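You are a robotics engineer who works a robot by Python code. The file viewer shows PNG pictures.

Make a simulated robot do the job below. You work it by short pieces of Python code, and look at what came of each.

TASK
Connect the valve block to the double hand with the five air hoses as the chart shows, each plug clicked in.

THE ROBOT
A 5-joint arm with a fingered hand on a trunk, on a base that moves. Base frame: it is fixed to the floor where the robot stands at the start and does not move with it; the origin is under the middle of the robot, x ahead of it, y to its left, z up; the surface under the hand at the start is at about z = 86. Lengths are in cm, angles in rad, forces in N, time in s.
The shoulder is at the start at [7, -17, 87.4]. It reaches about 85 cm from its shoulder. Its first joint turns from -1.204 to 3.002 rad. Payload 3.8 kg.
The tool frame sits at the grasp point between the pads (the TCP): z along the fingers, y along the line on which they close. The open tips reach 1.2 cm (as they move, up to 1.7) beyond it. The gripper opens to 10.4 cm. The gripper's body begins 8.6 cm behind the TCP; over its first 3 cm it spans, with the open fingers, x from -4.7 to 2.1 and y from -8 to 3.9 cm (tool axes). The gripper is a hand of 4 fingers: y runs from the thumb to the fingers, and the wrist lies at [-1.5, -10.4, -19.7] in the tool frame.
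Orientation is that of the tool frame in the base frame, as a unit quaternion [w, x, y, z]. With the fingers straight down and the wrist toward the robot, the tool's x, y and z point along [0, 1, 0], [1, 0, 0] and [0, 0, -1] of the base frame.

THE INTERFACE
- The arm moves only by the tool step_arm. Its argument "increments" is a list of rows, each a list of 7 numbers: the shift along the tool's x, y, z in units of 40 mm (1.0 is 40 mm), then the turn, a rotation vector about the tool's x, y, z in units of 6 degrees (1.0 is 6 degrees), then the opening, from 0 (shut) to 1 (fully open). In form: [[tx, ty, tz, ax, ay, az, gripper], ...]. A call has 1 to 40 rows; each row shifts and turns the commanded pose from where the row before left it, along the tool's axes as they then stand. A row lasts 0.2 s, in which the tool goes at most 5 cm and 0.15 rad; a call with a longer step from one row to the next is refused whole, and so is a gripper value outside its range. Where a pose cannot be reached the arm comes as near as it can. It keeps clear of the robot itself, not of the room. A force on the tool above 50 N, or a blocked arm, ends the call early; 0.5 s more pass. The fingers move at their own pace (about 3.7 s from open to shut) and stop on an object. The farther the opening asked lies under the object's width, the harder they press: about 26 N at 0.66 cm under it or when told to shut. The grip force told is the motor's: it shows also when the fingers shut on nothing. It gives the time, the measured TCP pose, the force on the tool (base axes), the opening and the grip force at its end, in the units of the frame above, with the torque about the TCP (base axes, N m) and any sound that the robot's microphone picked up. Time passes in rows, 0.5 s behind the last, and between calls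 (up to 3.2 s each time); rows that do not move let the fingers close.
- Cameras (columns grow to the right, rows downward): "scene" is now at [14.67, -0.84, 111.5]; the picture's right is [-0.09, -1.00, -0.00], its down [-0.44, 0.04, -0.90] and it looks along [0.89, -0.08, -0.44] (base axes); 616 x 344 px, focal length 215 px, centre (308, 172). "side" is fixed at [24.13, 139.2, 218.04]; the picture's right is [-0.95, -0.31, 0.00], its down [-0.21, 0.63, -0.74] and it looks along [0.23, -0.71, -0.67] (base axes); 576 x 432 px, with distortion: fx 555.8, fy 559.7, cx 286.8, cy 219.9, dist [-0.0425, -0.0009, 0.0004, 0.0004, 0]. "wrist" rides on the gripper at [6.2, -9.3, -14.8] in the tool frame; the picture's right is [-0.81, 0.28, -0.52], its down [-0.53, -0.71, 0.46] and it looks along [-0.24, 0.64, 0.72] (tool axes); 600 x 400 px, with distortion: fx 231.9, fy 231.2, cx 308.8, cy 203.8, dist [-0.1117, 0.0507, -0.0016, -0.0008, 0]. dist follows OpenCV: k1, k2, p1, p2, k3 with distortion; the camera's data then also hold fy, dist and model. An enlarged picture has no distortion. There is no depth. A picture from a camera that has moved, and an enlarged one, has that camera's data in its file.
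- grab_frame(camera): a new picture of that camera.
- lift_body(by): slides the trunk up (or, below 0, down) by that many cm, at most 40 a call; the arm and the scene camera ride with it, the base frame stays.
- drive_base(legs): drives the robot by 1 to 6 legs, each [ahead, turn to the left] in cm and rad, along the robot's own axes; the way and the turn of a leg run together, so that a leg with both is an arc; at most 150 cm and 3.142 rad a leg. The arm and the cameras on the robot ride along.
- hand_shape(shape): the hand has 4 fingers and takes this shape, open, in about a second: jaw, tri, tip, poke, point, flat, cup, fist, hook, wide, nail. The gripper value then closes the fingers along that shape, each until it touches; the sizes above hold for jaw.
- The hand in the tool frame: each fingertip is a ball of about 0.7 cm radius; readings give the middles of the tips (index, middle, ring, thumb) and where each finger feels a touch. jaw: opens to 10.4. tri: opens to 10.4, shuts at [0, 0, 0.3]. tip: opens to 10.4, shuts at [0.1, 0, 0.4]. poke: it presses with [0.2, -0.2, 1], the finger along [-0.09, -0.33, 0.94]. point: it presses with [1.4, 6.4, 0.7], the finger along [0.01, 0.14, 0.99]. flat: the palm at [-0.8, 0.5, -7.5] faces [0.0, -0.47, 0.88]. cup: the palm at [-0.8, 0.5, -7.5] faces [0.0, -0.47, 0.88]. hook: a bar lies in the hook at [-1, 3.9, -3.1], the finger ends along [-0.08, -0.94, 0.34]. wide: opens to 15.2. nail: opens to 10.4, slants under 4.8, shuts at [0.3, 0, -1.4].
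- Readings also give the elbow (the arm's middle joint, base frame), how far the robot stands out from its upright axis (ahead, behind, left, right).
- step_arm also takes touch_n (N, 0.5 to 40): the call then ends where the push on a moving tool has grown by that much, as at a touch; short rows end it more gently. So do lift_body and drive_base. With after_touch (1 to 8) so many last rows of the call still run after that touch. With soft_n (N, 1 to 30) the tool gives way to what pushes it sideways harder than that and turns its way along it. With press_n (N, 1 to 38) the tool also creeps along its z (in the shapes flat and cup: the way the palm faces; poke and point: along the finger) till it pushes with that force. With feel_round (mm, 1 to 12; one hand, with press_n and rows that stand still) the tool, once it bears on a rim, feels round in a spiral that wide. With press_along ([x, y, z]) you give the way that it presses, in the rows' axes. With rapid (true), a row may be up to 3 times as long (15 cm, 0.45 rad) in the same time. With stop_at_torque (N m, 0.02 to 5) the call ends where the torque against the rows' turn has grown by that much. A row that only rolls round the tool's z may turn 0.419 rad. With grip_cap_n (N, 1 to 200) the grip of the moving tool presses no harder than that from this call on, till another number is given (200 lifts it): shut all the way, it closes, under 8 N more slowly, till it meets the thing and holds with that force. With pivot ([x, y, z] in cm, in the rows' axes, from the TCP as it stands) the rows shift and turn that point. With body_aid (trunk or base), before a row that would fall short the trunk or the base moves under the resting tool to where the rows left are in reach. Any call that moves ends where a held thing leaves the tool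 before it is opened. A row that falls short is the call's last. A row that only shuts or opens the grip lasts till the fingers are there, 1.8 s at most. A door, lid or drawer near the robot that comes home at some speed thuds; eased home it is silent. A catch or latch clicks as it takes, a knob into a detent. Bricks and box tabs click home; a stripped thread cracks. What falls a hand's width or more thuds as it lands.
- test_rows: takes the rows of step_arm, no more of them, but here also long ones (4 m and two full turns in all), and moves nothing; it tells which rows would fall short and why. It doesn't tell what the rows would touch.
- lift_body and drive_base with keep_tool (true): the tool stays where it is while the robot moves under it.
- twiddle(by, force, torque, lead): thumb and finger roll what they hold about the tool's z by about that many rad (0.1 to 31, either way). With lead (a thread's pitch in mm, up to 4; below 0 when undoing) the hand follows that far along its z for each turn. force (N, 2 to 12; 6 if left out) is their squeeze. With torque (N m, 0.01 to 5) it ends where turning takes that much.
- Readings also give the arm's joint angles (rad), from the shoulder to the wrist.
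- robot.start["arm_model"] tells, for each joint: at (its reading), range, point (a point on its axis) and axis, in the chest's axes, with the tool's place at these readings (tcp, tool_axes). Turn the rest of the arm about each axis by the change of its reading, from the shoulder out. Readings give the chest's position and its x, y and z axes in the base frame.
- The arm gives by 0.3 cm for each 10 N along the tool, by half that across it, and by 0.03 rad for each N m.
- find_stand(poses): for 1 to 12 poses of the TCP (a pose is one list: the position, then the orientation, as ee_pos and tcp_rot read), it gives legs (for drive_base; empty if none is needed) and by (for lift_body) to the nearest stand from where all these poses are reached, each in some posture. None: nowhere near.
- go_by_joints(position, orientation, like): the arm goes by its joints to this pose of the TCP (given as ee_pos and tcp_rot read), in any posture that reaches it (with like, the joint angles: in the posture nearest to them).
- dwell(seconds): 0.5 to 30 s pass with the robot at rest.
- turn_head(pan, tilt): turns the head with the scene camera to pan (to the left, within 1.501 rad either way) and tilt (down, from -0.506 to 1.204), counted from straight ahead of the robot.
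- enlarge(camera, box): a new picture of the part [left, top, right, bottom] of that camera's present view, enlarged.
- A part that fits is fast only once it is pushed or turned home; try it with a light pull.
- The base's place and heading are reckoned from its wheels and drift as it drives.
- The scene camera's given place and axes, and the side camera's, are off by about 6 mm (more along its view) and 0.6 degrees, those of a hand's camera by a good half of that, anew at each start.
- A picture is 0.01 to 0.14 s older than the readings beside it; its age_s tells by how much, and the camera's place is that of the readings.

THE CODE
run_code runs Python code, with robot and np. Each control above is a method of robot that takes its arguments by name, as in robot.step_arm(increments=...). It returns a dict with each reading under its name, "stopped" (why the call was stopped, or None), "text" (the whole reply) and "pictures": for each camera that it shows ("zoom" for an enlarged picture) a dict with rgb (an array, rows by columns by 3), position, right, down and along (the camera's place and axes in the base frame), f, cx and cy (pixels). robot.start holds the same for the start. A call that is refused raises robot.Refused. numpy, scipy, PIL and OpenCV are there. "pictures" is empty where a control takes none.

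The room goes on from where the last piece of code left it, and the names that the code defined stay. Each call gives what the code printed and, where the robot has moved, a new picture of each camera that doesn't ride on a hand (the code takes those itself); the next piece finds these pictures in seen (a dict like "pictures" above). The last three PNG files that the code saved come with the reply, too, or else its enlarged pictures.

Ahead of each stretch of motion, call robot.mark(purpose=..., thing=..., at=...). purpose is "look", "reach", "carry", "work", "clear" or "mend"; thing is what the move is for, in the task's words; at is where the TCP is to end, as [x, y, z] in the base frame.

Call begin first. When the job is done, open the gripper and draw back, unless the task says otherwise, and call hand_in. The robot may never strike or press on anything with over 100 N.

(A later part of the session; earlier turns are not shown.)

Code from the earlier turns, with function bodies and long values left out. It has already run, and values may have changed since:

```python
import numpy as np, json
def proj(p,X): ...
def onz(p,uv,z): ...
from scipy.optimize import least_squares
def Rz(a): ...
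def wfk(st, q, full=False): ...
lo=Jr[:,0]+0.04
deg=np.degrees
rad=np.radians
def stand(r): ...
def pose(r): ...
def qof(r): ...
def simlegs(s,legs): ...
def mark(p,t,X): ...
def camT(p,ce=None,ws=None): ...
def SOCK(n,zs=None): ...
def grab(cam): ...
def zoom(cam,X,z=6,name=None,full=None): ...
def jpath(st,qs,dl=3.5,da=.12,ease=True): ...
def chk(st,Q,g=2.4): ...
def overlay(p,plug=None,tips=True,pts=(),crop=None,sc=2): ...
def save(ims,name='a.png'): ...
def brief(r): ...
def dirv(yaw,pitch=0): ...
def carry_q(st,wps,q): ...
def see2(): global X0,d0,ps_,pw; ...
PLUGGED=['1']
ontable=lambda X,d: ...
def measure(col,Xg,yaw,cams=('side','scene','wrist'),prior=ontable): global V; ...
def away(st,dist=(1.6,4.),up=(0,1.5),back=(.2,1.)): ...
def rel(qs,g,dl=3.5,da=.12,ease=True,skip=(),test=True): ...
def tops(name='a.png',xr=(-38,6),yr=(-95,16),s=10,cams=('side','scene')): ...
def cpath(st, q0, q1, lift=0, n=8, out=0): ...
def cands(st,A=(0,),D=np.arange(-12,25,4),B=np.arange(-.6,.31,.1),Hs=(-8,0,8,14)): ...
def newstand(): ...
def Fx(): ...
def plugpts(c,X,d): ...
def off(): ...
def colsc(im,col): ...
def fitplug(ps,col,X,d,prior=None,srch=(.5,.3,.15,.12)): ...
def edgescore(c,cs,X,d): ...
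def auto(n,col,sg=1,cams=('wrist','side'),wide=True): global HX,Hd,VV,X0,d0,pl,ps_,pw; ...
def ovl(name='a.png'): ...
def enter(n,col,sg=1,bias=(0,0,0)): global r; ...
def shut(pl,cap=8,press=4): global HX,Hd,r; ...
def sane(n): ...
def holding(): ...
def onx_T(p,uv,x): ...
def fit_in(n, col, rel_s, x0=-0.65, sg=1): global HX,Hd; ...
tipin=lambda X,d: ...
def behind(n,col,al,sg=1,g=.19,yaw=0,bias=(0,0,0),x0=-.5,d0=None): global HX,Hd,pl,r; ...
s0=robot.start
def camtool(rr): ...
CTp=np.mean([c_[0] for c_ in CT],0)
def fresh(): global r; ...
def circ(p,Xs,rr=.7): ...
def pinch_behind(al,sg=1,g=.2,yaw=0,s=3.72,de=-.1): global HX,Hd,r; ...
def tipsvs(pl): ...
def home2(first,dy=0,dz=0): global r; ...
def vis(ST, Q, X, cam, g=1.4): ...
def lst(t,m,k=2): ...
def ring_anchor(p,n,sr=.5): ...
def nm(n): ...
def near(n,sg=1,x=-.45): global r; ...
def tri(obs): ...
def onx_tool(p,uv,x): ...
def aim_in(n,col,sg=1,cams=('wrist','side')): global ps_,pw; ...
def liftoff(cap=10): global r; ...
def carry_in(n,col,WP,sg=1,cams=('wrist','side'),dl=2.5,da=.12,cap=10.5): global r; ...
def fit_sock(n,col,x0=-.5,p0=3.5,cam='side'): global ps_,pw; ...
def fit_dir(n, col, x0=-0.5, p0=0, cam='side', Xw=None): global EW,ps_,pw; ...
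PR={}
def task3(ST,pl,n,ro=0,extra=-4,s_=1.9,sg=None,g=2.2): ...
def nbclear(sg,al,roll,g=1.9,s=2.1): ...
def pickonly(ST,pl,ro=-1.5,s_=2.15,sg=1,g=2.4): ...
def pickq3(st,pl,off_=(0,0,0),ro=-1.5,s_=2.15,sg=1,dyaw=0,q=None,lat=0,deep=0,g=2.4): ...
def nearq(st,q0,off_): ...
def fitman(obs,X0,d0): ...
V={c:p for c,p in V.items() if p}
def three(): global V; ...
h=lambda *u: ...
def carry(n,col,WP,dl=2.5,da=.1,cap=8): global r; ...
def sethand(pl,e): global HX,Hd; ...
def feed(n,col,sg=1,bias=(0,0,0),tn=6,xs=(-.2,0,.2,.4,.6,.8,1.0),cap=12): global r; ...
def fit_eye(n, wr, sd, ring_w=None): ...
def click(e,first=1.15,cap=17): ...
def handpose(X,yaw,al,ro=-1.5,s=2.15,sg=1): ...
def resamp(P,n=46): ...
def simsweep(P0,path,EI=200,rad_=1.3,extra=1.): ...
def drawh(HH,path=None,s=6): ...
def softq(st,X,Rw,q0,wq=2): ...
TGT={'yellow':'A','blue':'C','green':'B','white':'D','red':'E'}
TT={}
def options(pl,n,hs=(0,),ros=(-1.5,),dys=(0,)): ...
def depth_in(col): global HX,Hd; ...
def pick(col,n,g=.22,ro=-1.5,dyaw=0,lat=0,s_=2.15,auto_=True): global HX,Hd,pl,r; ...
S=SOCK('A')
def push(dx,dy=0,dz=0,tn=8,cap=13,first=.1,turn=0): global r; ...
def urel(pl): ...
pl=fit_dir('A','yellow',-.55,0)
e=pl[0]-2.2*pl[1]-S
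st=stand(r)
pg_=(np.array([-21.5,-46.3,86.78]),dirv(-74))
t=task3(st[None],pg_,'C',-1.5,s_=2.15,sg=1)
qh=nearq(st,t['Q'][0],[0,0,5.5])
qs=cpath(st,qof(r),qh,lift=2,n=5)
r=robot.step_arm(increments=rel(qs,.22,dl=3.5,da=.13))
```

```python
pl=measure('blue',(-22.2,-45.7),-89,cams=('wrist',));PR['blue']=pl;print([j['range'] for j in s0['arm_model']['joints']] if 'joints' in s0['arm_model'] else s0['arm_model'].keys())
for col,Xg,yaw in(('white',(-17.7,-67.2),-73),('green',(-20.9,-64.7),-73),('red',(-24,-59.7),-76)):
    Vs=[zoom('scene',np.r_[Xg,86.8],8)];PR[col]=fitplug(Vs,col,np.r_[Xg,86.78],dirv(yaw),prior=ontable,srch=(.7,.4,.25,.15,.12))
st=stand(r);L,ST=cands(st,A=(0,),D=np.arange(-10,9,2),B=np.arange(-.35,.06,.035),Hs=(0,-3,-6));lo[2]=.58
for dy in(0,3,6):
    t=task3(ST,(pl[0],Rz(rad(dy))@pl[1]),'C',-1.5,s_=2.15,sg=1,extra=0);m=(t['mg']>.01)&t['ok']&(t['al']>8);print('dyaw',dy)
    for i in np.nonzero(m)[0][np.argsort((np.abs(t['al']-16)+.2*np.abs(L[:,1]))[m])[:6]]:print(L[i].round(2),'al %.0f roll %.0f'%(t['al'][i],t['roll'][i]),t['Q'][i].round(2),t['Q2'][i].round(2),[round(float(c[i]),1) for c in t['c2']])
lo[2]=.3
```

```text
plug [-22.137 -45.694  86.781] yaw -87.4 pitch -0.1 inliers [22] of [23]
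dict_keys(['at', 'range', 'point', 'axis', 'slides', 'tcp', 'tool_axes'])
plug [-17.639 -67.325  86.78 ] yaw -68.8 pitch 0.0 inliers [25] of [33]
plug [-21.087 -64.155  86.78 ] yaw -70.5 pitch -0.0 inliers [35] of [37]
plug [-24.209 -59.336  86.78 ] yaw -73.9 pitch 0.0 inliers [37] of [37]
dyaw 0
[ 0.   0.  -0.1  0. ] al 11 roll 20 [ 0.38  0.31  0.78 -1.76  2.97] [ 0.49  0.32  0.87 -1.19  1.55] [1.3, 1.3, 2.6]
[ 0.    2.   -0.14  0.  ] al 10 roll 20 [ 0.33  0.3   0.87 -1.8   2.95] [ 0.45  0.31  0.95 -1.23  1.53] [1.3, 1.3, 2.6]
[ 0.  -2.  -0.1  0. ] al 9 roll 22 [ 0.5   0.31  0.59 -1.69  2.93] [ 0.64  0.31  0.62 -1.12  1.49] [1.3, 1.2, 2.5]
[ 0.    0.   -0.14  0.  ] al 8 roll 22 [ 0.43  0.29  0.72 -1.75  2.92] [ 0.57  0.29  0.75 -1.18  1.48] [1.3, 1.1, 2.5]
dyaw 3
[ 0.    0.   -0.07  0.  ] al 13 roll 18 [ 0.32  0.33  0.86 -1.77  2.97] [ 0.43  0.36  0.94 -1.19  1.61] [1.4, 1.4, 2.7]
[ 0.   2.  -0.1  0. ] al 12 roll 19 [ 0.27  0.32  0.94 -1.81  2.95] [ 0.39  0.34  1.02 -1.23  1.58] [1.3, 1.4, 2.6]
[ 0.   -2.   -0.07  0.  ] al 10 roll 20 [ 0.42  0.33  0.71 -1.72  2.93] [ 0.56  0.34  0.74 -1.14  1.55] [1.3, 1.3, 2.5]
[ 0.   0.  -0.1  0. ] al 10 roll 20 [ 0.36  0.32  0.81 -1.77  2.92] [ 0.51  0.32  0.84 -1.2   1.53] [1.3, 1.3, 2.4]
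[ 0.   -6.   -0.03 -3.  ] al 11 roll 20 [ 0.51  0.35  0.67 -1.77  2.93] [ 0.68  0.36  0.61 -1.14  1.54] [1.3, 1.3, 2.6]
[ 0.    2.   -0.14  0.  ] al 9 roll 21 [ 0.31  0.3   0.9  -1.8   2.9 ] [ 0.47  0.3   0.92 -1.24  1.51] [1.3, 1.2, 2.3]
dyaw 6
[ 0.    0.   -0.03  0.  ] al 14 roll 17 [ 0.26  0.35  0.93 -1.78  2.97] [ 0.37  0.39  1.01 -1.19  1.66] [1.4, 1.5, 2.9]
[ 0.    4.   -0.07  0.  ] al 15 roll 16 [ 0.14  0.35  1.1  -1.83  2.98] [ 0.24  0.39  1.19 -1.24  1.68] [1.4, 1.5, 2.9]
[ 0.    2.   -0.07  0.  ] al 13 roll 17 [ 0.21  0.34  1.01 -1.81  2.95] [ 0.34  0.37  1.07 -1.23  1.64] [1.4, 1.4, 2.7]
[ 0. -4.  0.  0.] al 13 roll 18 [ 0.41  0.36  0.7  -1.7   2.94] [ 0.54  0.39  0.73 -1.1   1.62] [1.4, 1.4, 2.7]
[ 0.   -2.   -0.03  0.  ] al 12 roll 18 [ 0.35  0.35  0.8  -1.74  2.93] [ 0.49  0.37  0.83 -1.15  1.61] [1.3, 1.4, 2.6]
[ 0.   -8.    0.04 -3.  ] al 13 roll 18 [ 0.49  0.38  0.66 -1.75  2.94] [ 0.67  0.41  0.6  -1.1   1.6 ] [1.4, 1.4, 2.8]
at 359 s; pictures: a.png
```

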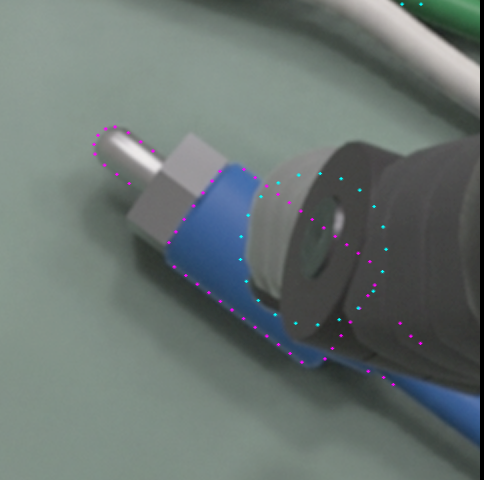

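```python
print(s0['arm_model']['range'])
mark('reach','blue air hose plug',pl[0]+[0,2,2])
r=robot.drive_base(legs=[[4,-.09]]);fresh();brief(r);newstand()
pl=measure('blue',PR['blue'][0],-87.4,cams=('wrist',));options(pl,'C',ros=(-1.5,),dys=(2,4,6))
for c_ in('green','white','red'):print(c_);options(PR[c_],TGT[c_],hs=(0,-3,-6))
```

```text
[[-1.15192, 2.96706], [-0.40143, 2.56563], [0.0, 0.0], [0.03491, 2.51327], [0.0, 0.0], [-2.00713, 2.00713], [-3.00197, 3.00197]]
settled by [-0.04   0.162 -0.162]
stop  | pinch [-21.871 -46.902  92.148] q [ 0.111  0.423  1.292 -1.966  2.878] h 148.24 F [ 0.7 -0.1 -0.8] gap 2.34 grip 0.1 {}
cost 48.2 317 ZS 91.62 W [90.297 40.235 -0.347]
stand [-55.32   -3.921   0.032 148.24 ] [('scene', '12345'), ('scene', 'ABC')]
plug [-22.213 -45.071  86.78 ] yaw -86.9 pitch 0.0 inliers [15] of [17]
0 -1.5 2 [False] al [13.4] roll [16.4] [[ 0.17  0.33  1.08 -1.85  2.99]] [[ 0.27  0.37  1.18 -1.24  1.63]] {}
0 -1.5 4 [False] al [13.3] roll [16.8] [[ 0.16  0.33  1.1  -1.84  2.98]] [[ 0.27  0.37  1.17 -1.25  1.64]] {}
0 -1.5 6 [False] al [12.4] roll [16.8] [[ 0.15  0.33  1.11 -1.84  2.94]] [[ 0.29  0.37  1.16 -1.27  1.63]] {}
green
0 -1.5 0 [False] al [14.8] roll [19.1] [[ 0.43  0.58  0.55 -1.34  2.52]] [[ 0.22  0.31  1.28 -1.25  1.63]] {'A': 1.38}
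-3 -1.5 0 [ True] al [19.4] roll [19.6] [[ 0.25  0.6   0.79 -1.49  2.66]] [[ 0.18  0.33  1.42 -1.33  1.75]] {'A': 1.38}
-6 -1.5 0 [ True] al [24.] roll [19.1] [[ 0.14  0.63  1.02 -1.61  2.74]] [[ 0.13  0.35  1.56 -1.36  1.82]] {'A': 1.36}
white
0 -1.5 0 [False] al [10.1] roll [10.8] [[ 0.56  0.62  0.55 -1.4   2.29]] [[ 0.27  0.43  1.11 -1.12  1.44]] {}
-3 -1.5 0 [False] al [27.] roll [10.9] [[ 0.15  0.63  1.05 -1.47  2.73]] [[ 0.1   0.48  1.35 -1.03  1.78]] {}
-6 -1.5 0 [False] al [14.9] roll [7.1] [[ 0.66  0.65  0.55 -1.37  2.29]] [[ 0.18  0.49  1.4  -1.26  1.51]] {}
red
0 -1.5 0 [ True] al [19.8] roll [10.4] [[ 0.13  0.53  0.92 -1.55  2.81]] [[ 0.26  0.48  1.05 -1.02  1.69]] {}
-3 -1.5 0 [ True] al [23.1] roll [9.] [[ 0.05  0.55  1.11 -1.67  2.86]] [[ 0.19  0.52  1.22 -1.08  1.75]] {}
-6 -1.5 0 [ True] al [26.2] roll [7.7] [[-0.01  0.58  1.27 -1.76  2.9 ]] [[ 0.14  0.55  1.36 -1.13  1.81]] {}
at 360 s; pictures: scene, side, a.png
```

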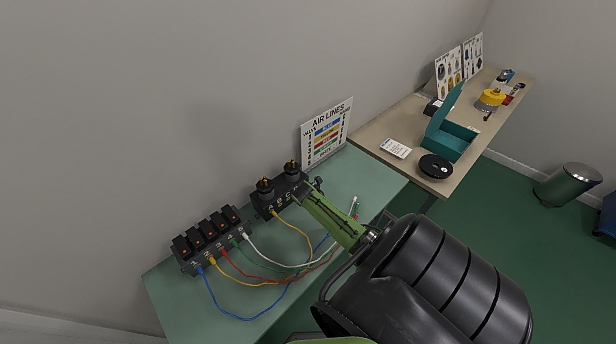

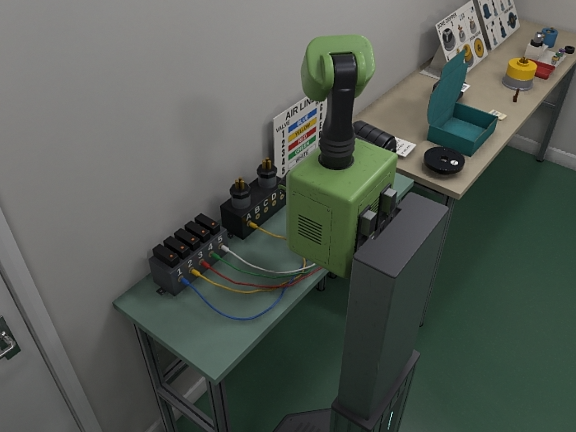

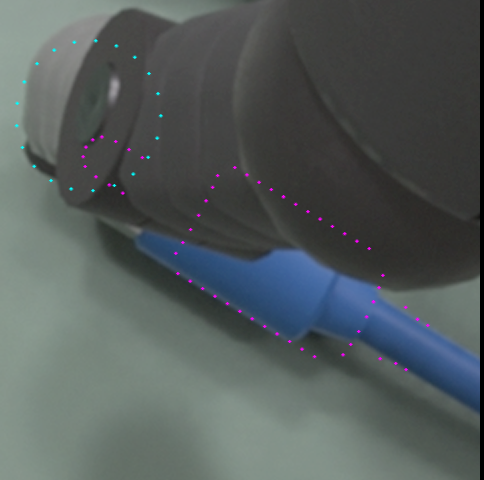

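```python
pl=PR['blue'];st=stand(r);S=SOCK('C')
WP=[((-20.3,-47.8,89),-72),((-14,-48,91.8),-44),((-8,-44,92.8),-17),((-4.5,-41.4,92.1),-3),(S+[-2.8,0,.1],0)]
qg=pickq3(st,pl,dyaw=5);P,R=wfk(st,qg);Hd=R.T@pl[1];HX=R.T@(pl[0]-P);qs=carry_q(st,WP,qg);rows=rel([qg]+qs,0,dl=2,da=.08)
```

```text
pick [-22.233 -43.546  86.783] [ 0.169  0.338  1.077 -1.832  2.964] c=0.000 alpha=13 [0.03, 2.51, 8.8] {}
   ((-20.3, -47.8, 89), -72) [ 0.031  0.406  1.336 -1.769  2.77 ] c=0.000 roll 7 [2.11, 4.43, 10.89]
   ((-14, -48, 91.8), -44) [-0.012  0.471  1.477 -1.594  2.364] c=0.000 roll 12 [4.79, 6.97, 11.06]
   ((-8, -44, 92.8), -17) [ 0.026  0.449  1.491 -1.414  1.933] c=0.000 roll 14 [5.75, 7.87, 9.29]
   ((-4.5, -41.4, 92.1), -3) [ 0.093  0.408  1.405 -1.286  1.683] c=0.000 roll 14 [5.05, 5.92, 6.89]
   (array([ -2.8  , -41.   ,  91.718]), 0) [ 0.144  0.393  1.332 -1.24   1.615] c=0.000 roll 14 [4.03, 4.05, 5.49]
25 rows; clear [0.19, 2.66, 5.49] {} every row is in reach
at 360 s; pictures: scene, side
```

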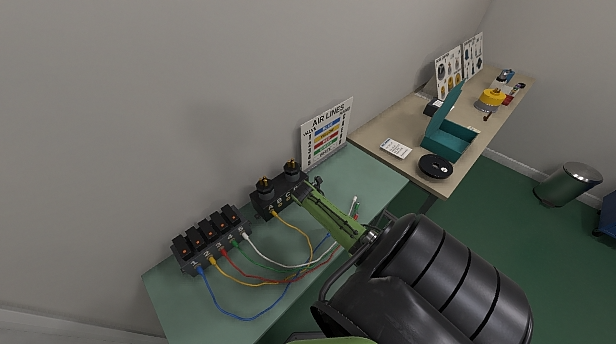

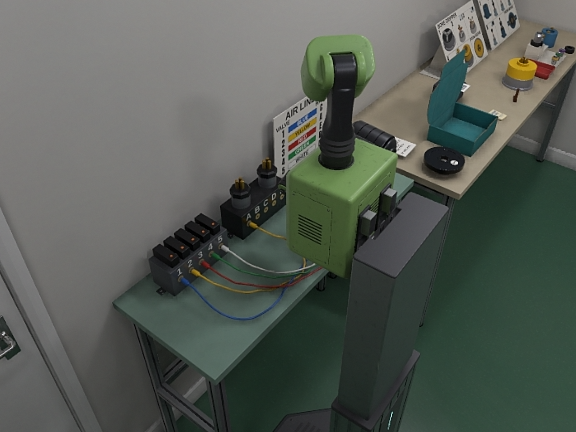

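```python
ok=pick('blue','C',g=.23,dyaw=5,s_=2.05);print(ok);de=depth_in('blue')
if ok and de<.05:carry_in('C','blue',WP,sg=-1,dl=2,da=.08,cap=8)
```

```text
pick [-22.229 -43.646  86.782] [ 0.17   0.339  1.075 -1.83   2.964] c=0.000 alpha=13 [0.03, 2.51, 8.8] {}
5 rows; clear [1.85, 4.32, 10.19] {} 
settled by [-0.158  0.019 -0.093]
stop  | pinch [-22.563 -43.733  88.672] q [ 0.144  0.35   1.168 -1.9    2.966] h 148.31 F [-0.4  0.3 -0.5] gap 2.34 grip 0.1 {}
plug [-22.519 -45.649  86.781] yaw -87.7 pitch -0.0 inliers [23] of [23]
  pick [-22.603 -43.601  87.081] [ 0.152  0.34   1.108 -1.847  2.976] c=0.000 alpha=14 [0.33, 2.8, 9.05] {}
3 rows; clear [0.4, 2.87, 9.12] {} 
settled by [0.173 0.126 0.023]
stop  | pinch [-22.628 -43.533  87.377] q [ 0.166  0.34   1.098 -1.856  2.974] h 148.31 F [-0.1 -0.   0.8] gap 2.34 grip 0.1 {}
stop  | pinch [-22.799 -43.573  87.124] q [ 0.159  0.34   1.094 -1.843  2.974] h 148.31 F [-0.4  0.5 -1.3] gap 2.34 grip 0.0 {'mean force': [-0.14, -0.28, -0.16]}
stop  | pinch [-22.727 -43.717  86.884] q [ 0.164  0.34   1.084 -1.836  2.974] h 148.31 F [ 0.6 -1.4  4.1] gap 1.1 grip 8.2 {'mean force': [-0.5, -0.23, 4.44], 'touch': [[0.11, 0.66, 0.43], None, None, [-0.12, -0.95, 0.29]]}
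[[0.12, 0.96, 0.46], [-0.91, -0.25, -5.74], [-2.49, -0.51, -6.43], [0.03, -1.43, 0.29]]
stop  | pinch [-23.005 -43.753  87.634] q [ 0.154  0.344  1.117 -1.873  2.969] h 148.31 F [-0.3  0.8 -0.4] gap 1.05 grip 8.1 {'touch': [[0.09, 0.54, 0.54], None, None, [-0.13, -0.85, 0.3]]}
[[0.12, 0.96, 0.46], [-0.89, -0.22, -5.83], [-2.42, -0.41, -6.56], [0.03, -1.43, 0.29]]
settled by [0.082 0.15  0.007]
True
plug [-22.67  -45.686  87.753] yaw -85.9 pitch 0.1 inliers [24] of [25]
in hand: hex front [2.165 0.012 0.743] dir [0.97  0.056 0.236] alpha 13.7 beta 3.2 ahead of pinch 2.10 axis off [ 0.031 -0.105 -0.102]
delta -0.11
   ((-20.3, -47.8, 89), -72) [ 0.055  0.403  1.297 -1.769  2.79 ] c=0.000 roll 7 [2.0, 4.33, 10.76]
   ((-14, -48, 91.8), -44) [ 0.008  0.467  1.447 -1.595  2.384] c=0.000 roll 12 [4.66, 6.84, 10.92]
   ((-8, -44, 92.8), -17) [ 0.045  0.445  1.463 -1.416  1.954] c=0.000 roll 14 [5.61, 7.72, 9.14]
   ((-4.5, -41.4, 92.1), -3) [ 0.112  0.405  1.376 -1.288  1.705] c=0.000 roll 15 [4.9, 5.98, 6.64]
   (array([ -2.8  , -41.   ,  91.718]), 0) [ 0.164  0.39   1.301 -1.241  1.637] c=0.000 roll 15 [4.06, 4.1, 5.23]
22 rows; clear [1.01, 3.47, 5.23] {} 
settled by [-0.111  0.172 -0.109]
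stop  | pinch [ -4.768 -41.229  91.556] q [ 0.162  0.389  1.3   -1.239  1.634] h 148.31 F [-0.2  0.2 -0.2] gap 1.02 grip 8.0 {'touch': [[0.08, 0.64, 0.48], None, None, [-0.04, -0.83, 0.34]]}
[[0.12, 0.96, 0.46], [-0.89, -0.22, -5.83], [-2.65, -0.36, -6.57], [0.03, -1.43, 0.29]]
anchor wrist [ 0.227 -0.02   0.042]
plug [ -2.443 -41.378  91.758] yaw -4.0 pitch 1.1 inliers [24] of [25]
plug [ -2.424 -41.427  91.633] yaw -3.9 pitch 3.1 inliers [25, 12] of [25, 14]
in hand: hex front [2.165 0.289 0.765] dir [0.98  0.111 0.165] alpha 9.6 beta 6.4 ahead of pinch 2.12 axis off [-0.017  0.053  0.064]
tip [-1.427 -0.494  0.068]
to [ 0.217  0.378  1.245 -1.254  1.543] 3 rows [2.97, 2.86, 3.96]
settled by [-0.174  0.056  0.045]
stop  | pinch [ -3.913 -40.839  91.712] q [ 0.217  0.379  1.249 -1.263  1.547] h 148.31 F [-0.  -0.2 -0.6] gap 1.0 grip 8.3 {'touch': [[0.08, 0.6, 0.46], None, None, [-0.15, -0.93, 0.4]]}
anchor wrist [ 0.257 -0.016  0.024]
anchor kept [ 0.227 -0.02   0.042]
plug [ -1.538 -40.813  91.801] yaw 0.1 pitch 0.4 inliers [25] of [25]
plug [ -1.514 -40.866  91.611] yaw 1.1 pitch 3.3 inliers [24, 11] of [25, 14]
in hand: hex front [2.2   0.262 0.864] dir [0.99  0.068 0.126] alpha 7.2 beta 3.9 ahead of pinch 2.16 axis off [-0.039  0.114  0.242]
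tip [-0.516  0.153  0.049]
settled by [-0.02   0.097  0.057]
stop stopped in row 9: the force on the tool changed by as much as was asked; the commanded pose now lies on the row's line, as far along as the tool got | pinch [ -2.835 -41.049  91.628] q [ 0.314  0.367  1.132 -1.299  1.506] h 148.42 F [-3.8 -0.2 -0.7] gap 0.85 grip 12.0 {'touch': [[0.1, 0.72, 0.47], None, None, [-0.21, -0.83, 0.36]]}
at 378 s; pictures: scene, side, a.png, b.png, c.png
```

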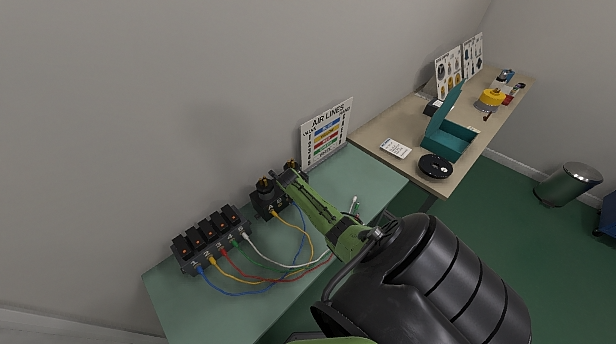

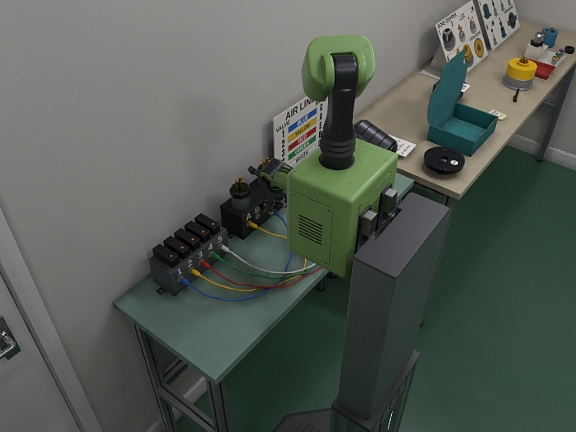

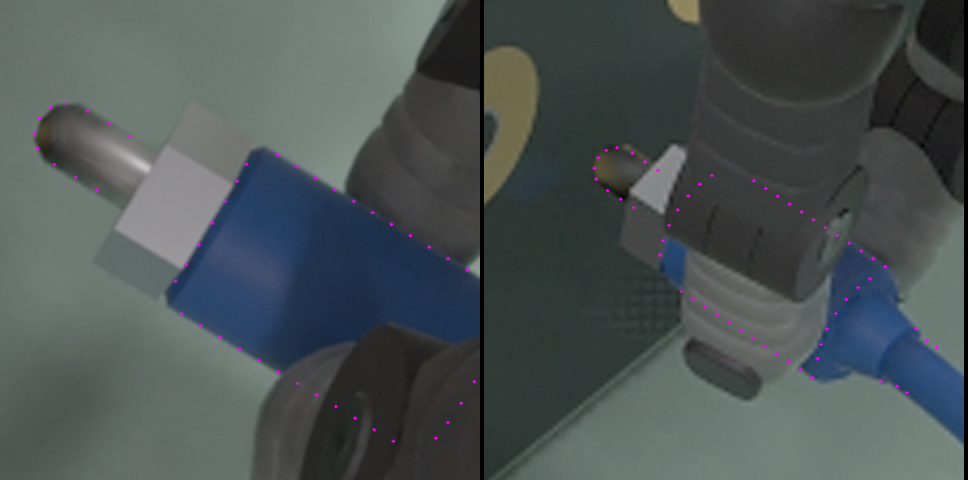

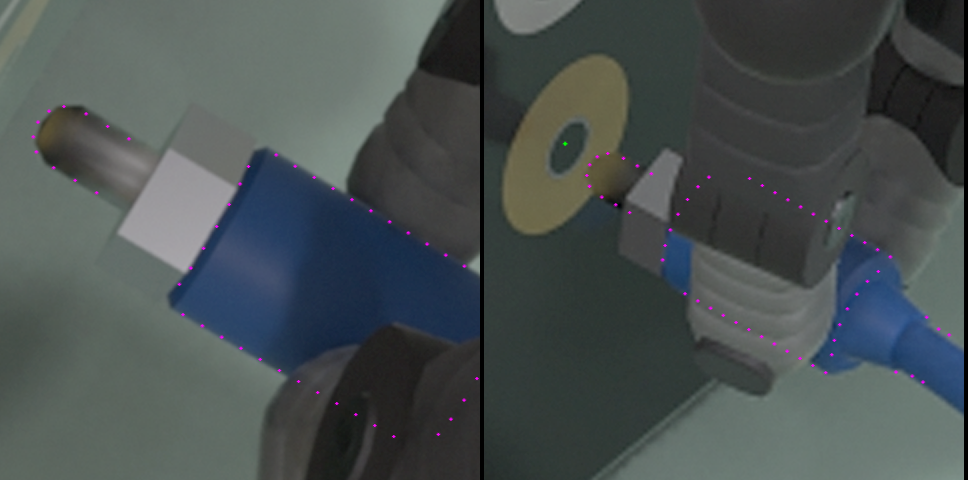

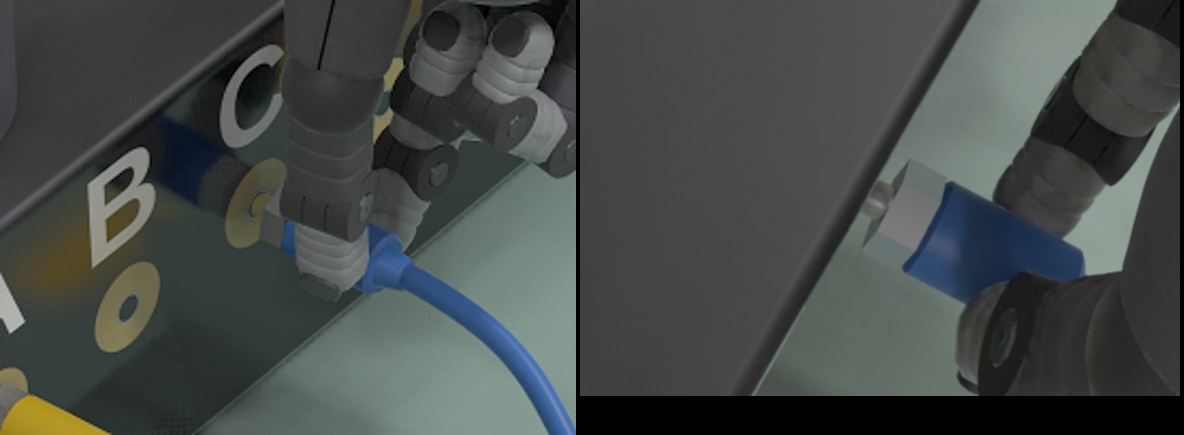

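```python
pl=fit_dir('C','blue',-.7,0);urel(pl);print(r['fingertips'],chk(stand(r),[qof(r)],1.2));P,R=pose(r);print('camera',P+R@CTp)
save([zoom('side',P+R@CTp,8)['rgb'],zoom('scene',P+R@CTp,5)['rgb']],'b.png')
```

```text
ring not in view wrist
anchor kept [ 0.227 -0.02   0.042]
plug [ -0.592 -41.001  91.618] yaw 2.9 pitch 0.0 inliers [25] of [25]
plug [ -0.686 -41.038  91.598] yaw 3.4 pitch 1.7 inliers [16] of [17]
rear off axis [-4.528 -0.264 -0.133] hand offset [ 0.135 -0.048  0.057]
s 2.01 beta 0.1 u 0.11
[[0.13, 1.07, 0.42], [-0.92, -0.21, -5.98], [-2.65, -0.36, -6.57], [-0.18, -1.29, 0.13]] [1.83, 1.55, 2.43]
camera [  0.836 -36.294 109.4  ]
at 378 s; pictures: f.png, b.png
```

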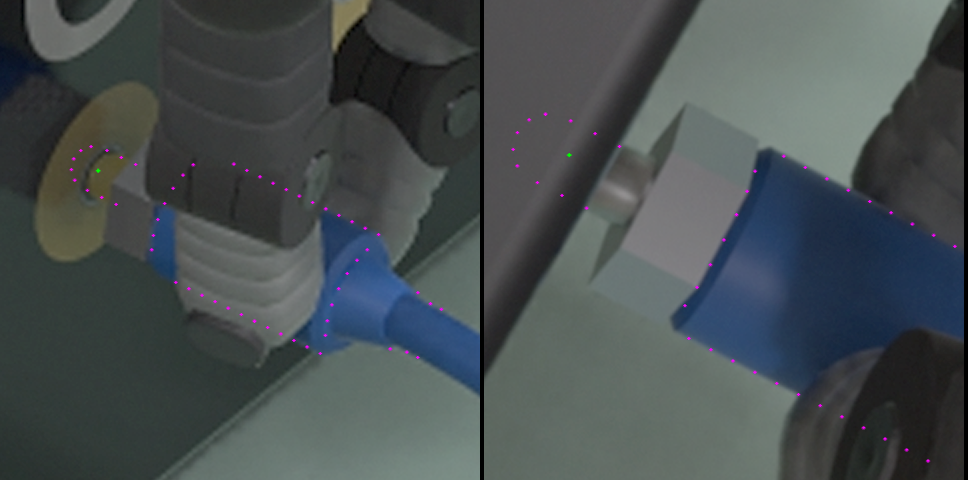

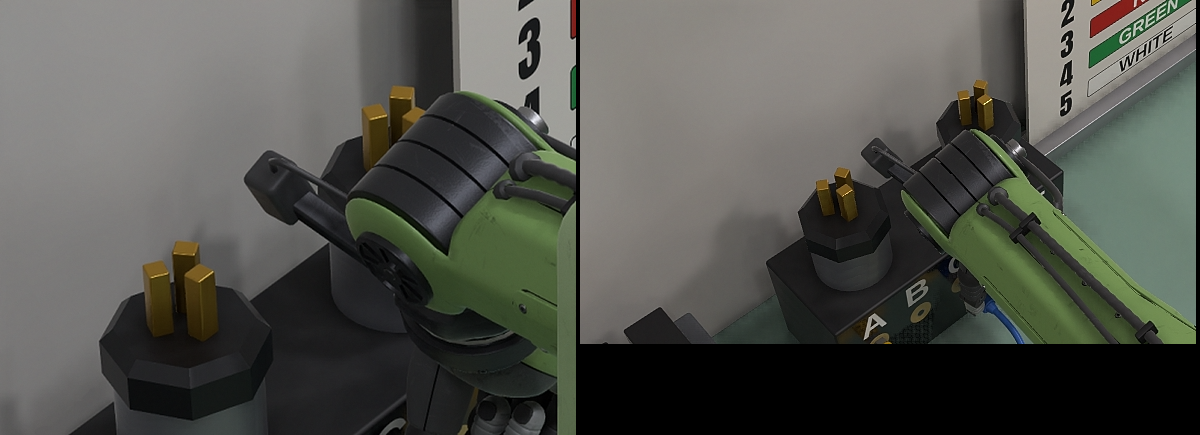

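```python
push(.55,.16,.05,tn=7.5,cap=13,turn=-4,first=0);pl=fit_dir('C','blue',-.53,0);u=urel(pl);e=pl[0]-2.1*pl[1]-S;print(e)
if holding() and u>.08 and np.linalg.norm(e[1:])<.25:print(click(e*.75,first=1.5+Fx()*.055));see2()
```

```text
to [ 0.345  0.36   1.094 -1.315  1.564] 8 rows [1.45, 1.3, 2.17]
settled by [-0.162  0.039 -0.041]
stop  | pinch [ -2.769 -40.878  91.721] q [ 0.33   0.361  1.112 -1.321  1.565] h 148.29 F [-8.3 -0.8 -0.6] gap 0.72 grip 13.3 {'touch': [[0.14, 0.8, 0.55], None, None, [-0.22, -0.72, 0.37]]}
[[0.19, 1.09, 0.44], [-0.92, -0.21, -5.98], [-2.65, -0.36, -6.57], [-0.23, -1.3, 0.19]]
ring not in view wrist
anchor kept [ 0.227 -0.02   0.042]
plug [ -0.588 -40.973  91.618] yaw -0.6 pitch 0.0 inliers [24] of [25]
plug [ -0.539 -40.996  91.614] yaw -0.5 pitch 0.4 inliers [16] of [17]
rear off axis [-4.389  0.034 -0.028] hand offset [ 0.276 -0.043  0.042]
s 1.95 beta 0.6 u 0.11
[-2.639  0.02  -0.017]
to [ 0.371  0.356  1.053 -1.301  1.553] 9 rows [1.01, 0.85, 1.81]
settled by [-0.001  0.123 -0.006]
stop  | pinch [ -2.076 -40.908  91.676] q [ 0.372  0.355  1.043 -1.3    1.556] h 148.31 F [-18.5  -0.6   2.1] gap 0.73 grip 17.5 {'touch': [[-0.01, 0.7, 0.49], None, None, [-0.24, -0.81, 0.34]], 'heard': 'snap'}
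[[0.22, 1.11, 0.44], [-0.92, -0.21, -5.98], [-2.65, -0.36, -6.57], [-0.21, -1.2, 0.19]]
to [ 0.313  0.363  1.128 -1.329  1.573] 5 rows [1.67, 1.49, 1.74]
stop  | pinch [ -2.349 -40.879  91.654] q [ 0.33   0.361  1.114 -1.314  1.574] h 148.31 F [ 3.8 -2.9 -0.8] gap 0.79 grip 17.3 {'touch': [[0.16, 0.65, 0.52], None, None, [-0.11, -0.75, 0.44]]}
settled by [0.027 0.028 0.174]
True
[  0.056 -41.082  91.593] [ 0.997 -0.071  0.002]
at 384 s; pictures: scene, side, f.png, a.png
```

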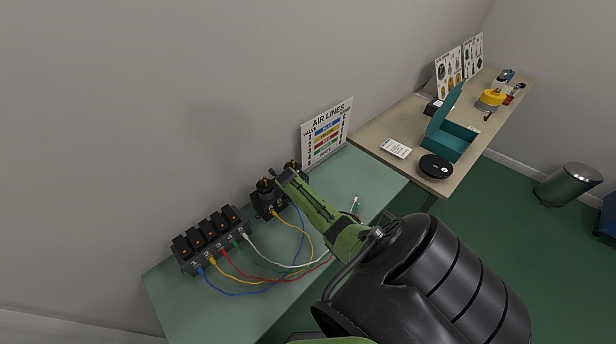

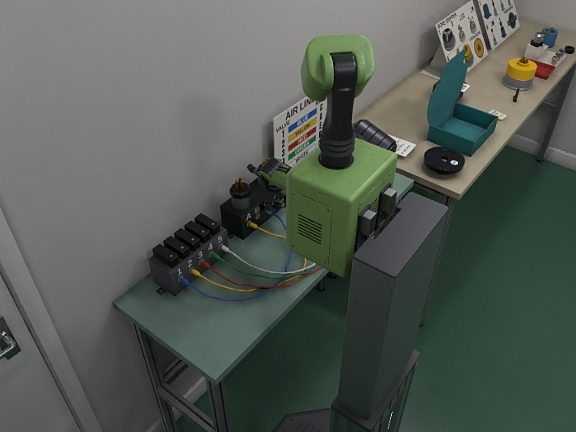

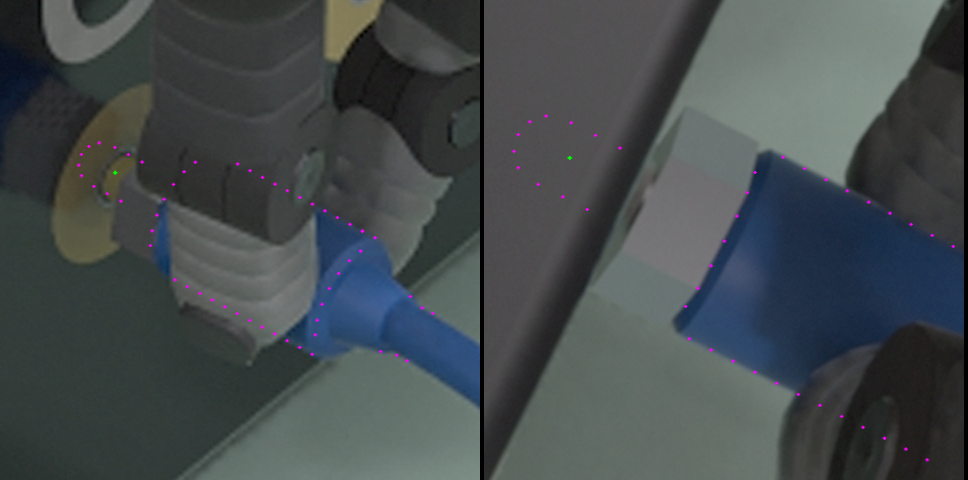

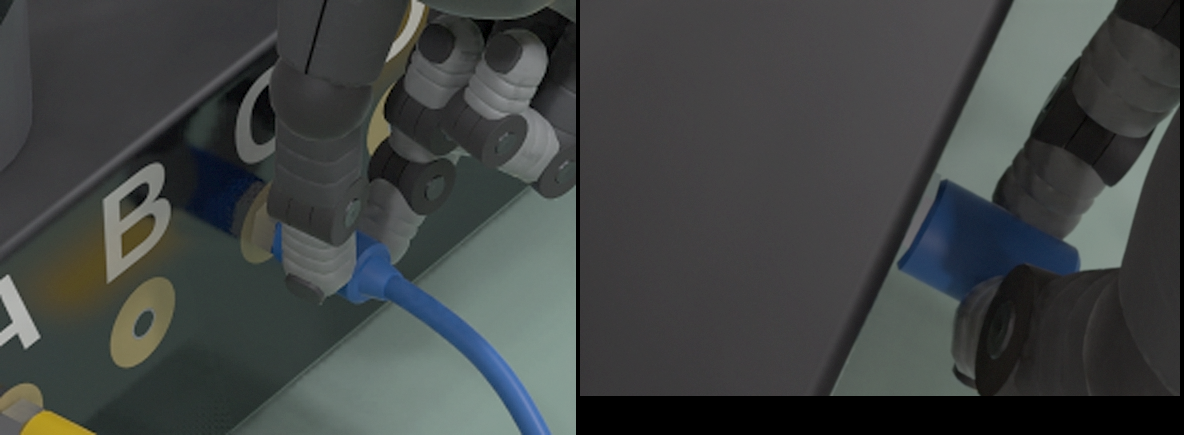

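```python
PLUGGED.append('C');tops(xr=(-34,6),yr=(-80,6),s=13,cams=('scene','wrist'))
cS=camT(grab('side'))
def corner(st,v):return np.r_[st[:2],st[3]]+Rz(st[2])@v
ob=[((-59.465,-4.173,.121,148.3),(303,181)),((-55.32,-3.92,.032,148.3),(287,176)),((-59.465,-4.173,.121,143.3),(303,202))]
so=least_squares(lambda v:np.concatenate([proj(cS,corner(np.array(s_),v))[0]-uv for s_,uv in ob]+[[(v[1]-12)*.5]]),[10,12,3]);CV=so.x;print(CV,so.fun)
def chestgap(ST,n):
    u=proj(cS,SOCK(n)+[-7,0,0])[0][0];return np.array([proj(cS,corner(s_,CV))[0][0]-u for s_ in ST])
st=stand(r);print(chestgap([st],'C'),chestgap([st],'D'),chestgap([st],'E'),chestgap([st],'B'))
L,ST=cands(st,A=(0,),D=np.arange(-12,6,2),B=np.arange(-.25,.16,.035),Hs=(0,-3,-6,-9,-12,-15,-19));lo[2]=.6
for col in('white','green','red'):
    n=TGT[col];t=TT[col]=task3(ST,PR[col],n,-1.5,s_=2.15,sg=1);cg=chestgap(ST,n);m=t['g']&(t['al']>13);print(col)
    for i in np.nonzero(m)[0][np.argsort((np.abs(t['al']-17)+.1*np.abs(L[:,1])+np.maximum(-cg,0))[m])[:7]]:print(L[i].round(2),'al %.0f roll %.0f gap %.0f'%(t['al'][i],t['roll'][i],cg[i]),t['Q'][i].round(2),t['Q2'][i].round(2),[round(float(c[i]),1) for c in t['c2']])
lo[2]=.3
```

```text
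[12.624  5.794  5.019] [ 0.543  2.418 -0.463 -4.064 -0.035  1.729 -3.103]
[5.415] [-2.621] [-10.439] [13.675]
white
[ 0.   -2.    0.03 -9.  ] al 17 roll 9 gap 5 [ 0.44  0.68  0.65 -1.52  2.5 ] [ 0.26  0.51  1.4  -1.42  1.68] [1.4, 1.6, 3.5]
[  0.  -2.  -0. -12.] al 18 roll 10 gap 5 [ 0.41  0.68  0.82 -1.65  2.49] [ 0.3   0.49  1.47 -1.5   1.64] [1.4, 1.6, 3.8]
[  0.    -2.    -0.04 -15.  ] al 15 roll 11 gap 5 [ 0.46  0.68  0.9  -1.76  2.42] [ 0.38  0.46  1.49 -1.61  1.56] [1.4, 1.5, 3.5]
[  0.     0.    -0.07 -15.  ] al 17 roll 11 gap -2 [ 0.39  0.67  1.01 -1.79  2.44] [ 0.34  0.45  1.56 -1.62  1.56] [1.4, 1.6, 3.8]
[  0.    -6.     0.03 -19.  ] al 20 roll 8 gap 20 [ 0.47  0.74  0.95 -1.82  2.47] [ 0.41  0.53  1.51 -1.62  1.63] [1.4, 1.7, 4.0]
[  0.     0.    -0.04 -12.  ] al 19 roll 10 gap -2 [ 0.35  0.67  0.94 -1.69  2.51] [ 0.25  0.48  1.54 -1.5   1.65] [1.4, 1.7, 4.1]
[  0.  -4.  -0. -19.] al 21 roll 8 gap 12 [ 0.4   0.73  1.06 -1.85  2.5 ] [ 0.37  0.52  1.59 -1.62  1.64] [1.4, 1.8, 4.4]
green
[  0.     0.    -0.11 -12.  ] al 17 roll 22 gap 15 [ 0.27  0.61  1.15 -1.84  2.53] [ 0.33  0.26  1.58 -1.64  1.59] [1.4, 1.6, 3.7]
[  0.    -2.    -0.07 -12.  ] al 17 roll 21 gap 22 [ 0.31  0.62  1.08 -1.81  2.54] [ 0.36  0.28  1.52 -1.62  1.61] [1.4, 1.6, 3.8]
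[ 0.    4.   -0.14 -9.  ] al 17 roll 23 gap 2 [ 0.18  0.59  1.19 -1.77  2.56] [ 0.22  0.24  1.64 -1.59  1.59] [1.4, 1.6, 3.8]
[  0.  -6.  -0. -12.] al 17 roll 20 gap 37 [ 0.39  0.64  0.92 -1.76  2.54] [ 0.43  0.32  1.39 -1.57  1.64] [1.4, 1.6, 3.7]
[  0.    -4.    -0.04 -12.  ] al 17 roll 20 gap 30 [ 0.35  0.63  1.01 -1.79  2.55] [ 0.39  0.3   1.46 -1.59  1.63] [1.4, 1.6, 3.8]
[ 0.   -2.    0.03 -3.  ] al 18 roll 19 gap 22 [ 0.34  0.6   0.63 -1.44  2.62] [ 0.25  0.34  1.32 -1.34  1.73] [1.4, 1.6, 3.8]
[ 0.    2.   -0.11 -9.  ] al 18 roll 22 gap 8 [ 0.21  0.6   1.13 -1.75  2.58] [ 0.24  0.26  1.59 -1.56  1.62] [1.4, 1.6, 3.9]
red
[ 0.   -6.    0.03 -3.  ] al 17 roll 12 gap 15 [ 0.31  0.54  0.78 -1.6   2.72] [ 0.5   0.48  0.8  -1.04  1.58] [1.4, 1.6, 3.7]
[ 0. -4. -0. -3.] al 17 roll 12 gap 6 [ 0.26  0.53  0.87 -1.63  2.72] [ 0.45  0.46  0.91 -1.09  1.58] [1.4, 1.6, 3.6]
[ 0. -6. -0. -6.] al 17 roll 12 gap 14 [ 0.29  0.55  0.94 -1.73  2.7 ] [ 0.51  0.47  0.92 -1.16  1.55] [1.4, 1.6, 3.6]
[ 0.   -8.    0.03 -6.  ] al 17 roll 12 gap 23 [ 0.33  0.56  0.86 -1.7   2.7 ] [ 0.56  0.48  0.82 -1.11  1.56] [1.4, 1.6, 3.7]
[ 0.   -4.   -0.04 -6.  ] al 16 roll 12 gap 6 [ 0.25  0.54  1.02 -1.75  2.68] [ 0.47  0.45  1.01 -1.2   1.54] [1.4, 1.6, 3.5]
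[ 0.   -8.    0.07 -3.  ] al 17 roll 12 gap 23 [ 0.37  0.55  0.67 -1.56  2.72] [ 0.57  0.49  0.67 -0.99  1.57] [1.4, 1.6, 3.6]
[  0.   -10.     0.07  -6.  ] al 17 roll 12 gap 32 [ 0.39  0.57  0.76 -1.66  2.7 ] [ 0.63  0.5   0.68 -1.05  1.55] [1.4, 1.6, 3.6]
at 384 s; pictures: a.png
```

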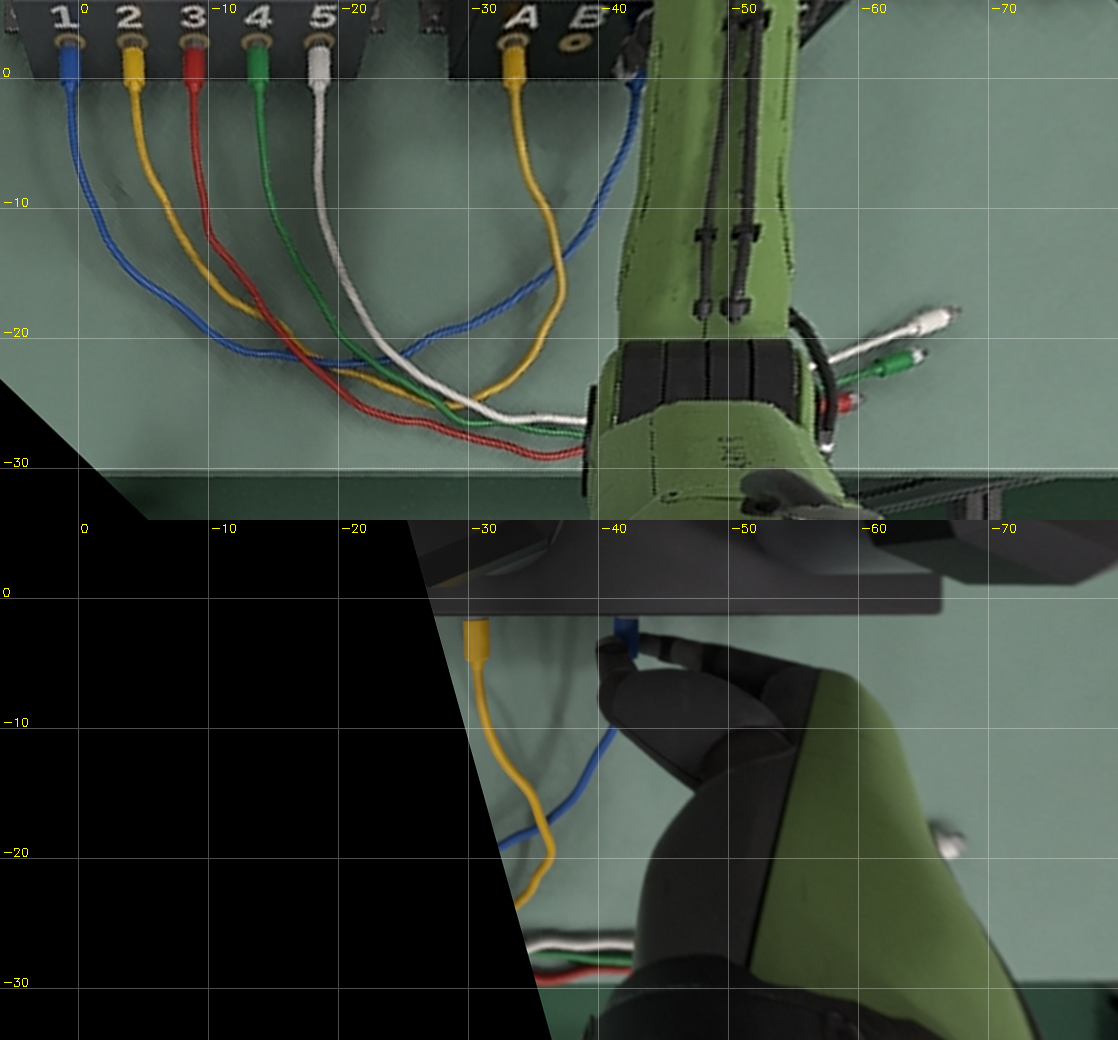

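```python
st=stand(r);legs=[[-4,0.]];tg=np.r_[simlegs(st,legs),st[3]-16]
lo[2]=.55;t=task3(tg[None],PR['white'],'D',-1.5,s_=2.15,sg=1);lo[2]=.3;print(t['g'],t['al'],t['roll'],t['Q'],t['Q2']);assert t['g'][0]
mark('clear','blue air hose plug',pose(r)[0]+[-1,-1,4])
r=robot.step_arm(increments=[[0]*6+[.22]]);fresh();brief(r)
qh=nearq(tg,t['Q'][0],[0,0,3]);qa=away(st,dist=(1.5,3.5),up=(0,.5),back=(.3,1.3));qs=qa+cpath(st,qa[-1],qh,lift=0,n=5,out=3)
rows=rel(qs,.22,dl=3.5,da=.13,skip=('C',));assert min(chk(st,jpath(st,[qof(r)]+qs)))>1
mark('reach','white air hose plug',wfk(tg,qh)[0])
r=robot.step_arm(increments=rows);brief(r)
r=robot.drive_base(legs=legs);r=robot.lift_body(by=-16);fresh();brief(r);newstand()
pl=measure('white',PR['white'][0]+[-.3,.5,0],-70,cams=('wrist',));options(pl,'D',dys=(0,));save([overlay(V['wrist'],pl)],'b.png')
```

```text
[ True] [17.205] [9.553] [[ 0.464  0.708  0.881 -1.759  2.447]] [[ 0.388  0.498  1.475 -1.593  1.597]]
settled by [-0.09   0.162  0.013]
stop  | pinch [ -2.383 -40.815  91.926] q [ 0.327  0.359  1.123 -1.32   1.577] h 148.42 F [ 0.1 -0.8 -0.2] gap 2.47 grip 0.0 {'mean force': [0.47, -0.81, -0.45]}
14 rows; clear [1.78, 1.7, 3.39] {} every row is in reach
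stop  | pinch [-14.645 -65.457 105.966] q [ 0.461  0.74   0.969 -1.857  2.423] h 148.42 F [-0.3  0.4 -1. ] gap 2.46 grip 0.0 {}
settled by [-0.054  0.077 -0.04 ]
stop  | pinch [-18.572 -65.579  90.016] q [ 0.46   0.741  0.974 -1.861  2.424] h 132.32 F [ 0.5 -0.1  0. ] gap 2.46 grip 0.0 {}
cost 48.9 340 ZS 91.62 W [90.241 40.299 -0.347]
stand [-59.36   -4.001   0.031 132.32 ] [('scene', '12345'), ('scene', 'ABCDE')]
plug [-18.355 -67.109  86.78 ] yaw -68.9 pitch 0.0 inliers [10] of [10]
0 -1.5 0 [ True] al [21.4] roll [9.] [[ 0.37  0.71  1.   -1.78  2.53]] [[ 0.34  0.51  1.53 -1.54  1.66]] {'C': 0.99}
at 393 s; pictures: scene, side, a.png, b.png
```

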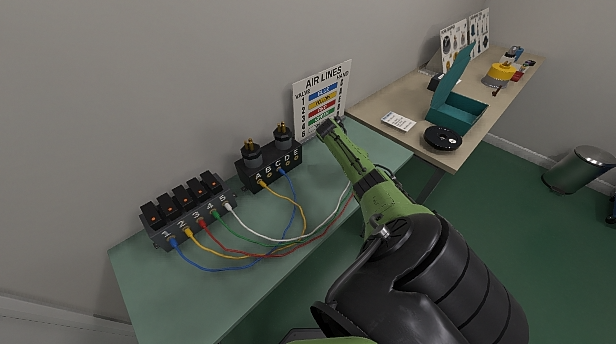

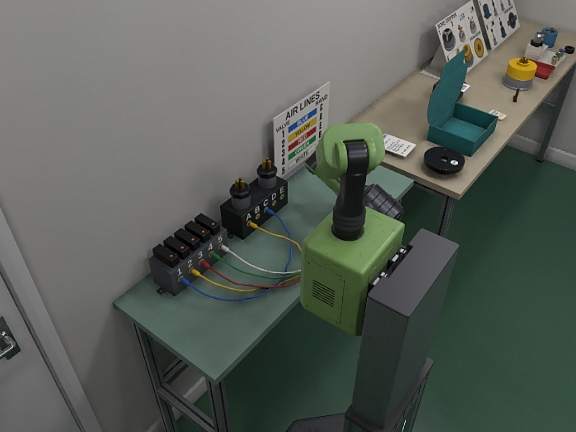

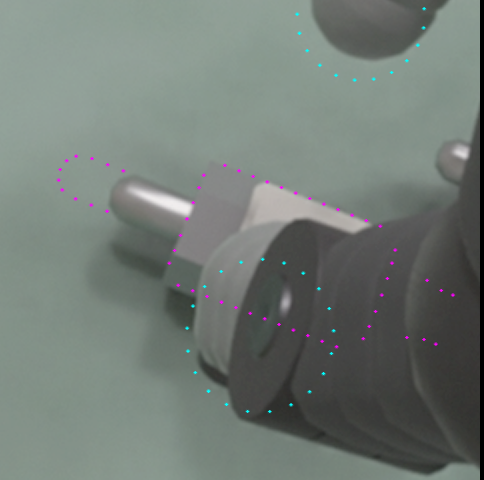

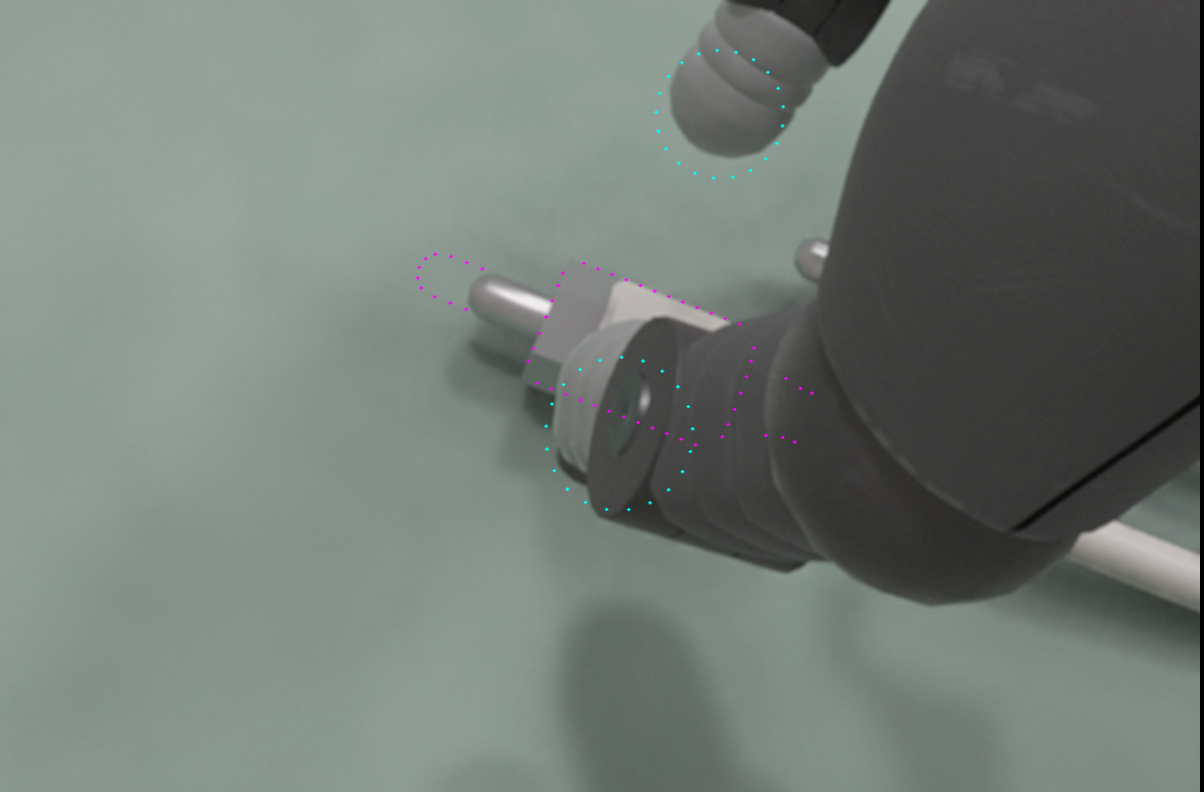

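```python
c=camT(V['wrist']);tipw=onz(c,h(471,294),86.78);hose=onz(c,h(1150,562),86.5);tg_=onz(c,h(797,254),86.78)
pl=(tipw-pl[1]*1.0,pl[1]);print(pl,deg(np.arctan2(*(tipw-hose)[1::-1])));side_=np.cross(pl[1],[0,0,1.])
print('green tip',tg_,'s',(pl[0]-tg_)@pl[1],'lateral',(tg_-pl[0])@side_);options(pl,'D',hs=(0,3),dys=(0,))
```

```text
(array([-18.532, -66.441,  86.78 ]), array([ 0.36 , -0.933,  0.   ])) -68.2569551753226
green tip [-21.457 -64.773  86.78 ] s 2.607899367513464 lateral 2.129464540666124
0 -1.5 0 [ True] al [22.2] roll [9.] [[ 0.34  0.71  1.05 -1.8   2.55]] [[ 0.33  0.51  1.54 -1.53  1.68]] {'C': 0.99}
3 -1.5 0 [ True] al [16.8] roll [10.6] [[ 0.43  0.68  0.84 -1.7   2.48]] [[ 0.38  0.48  1.4  -1.51  1.6 ]] {'C': 1.07}
at 393 s; pictures: none, as the robot has not moved
```

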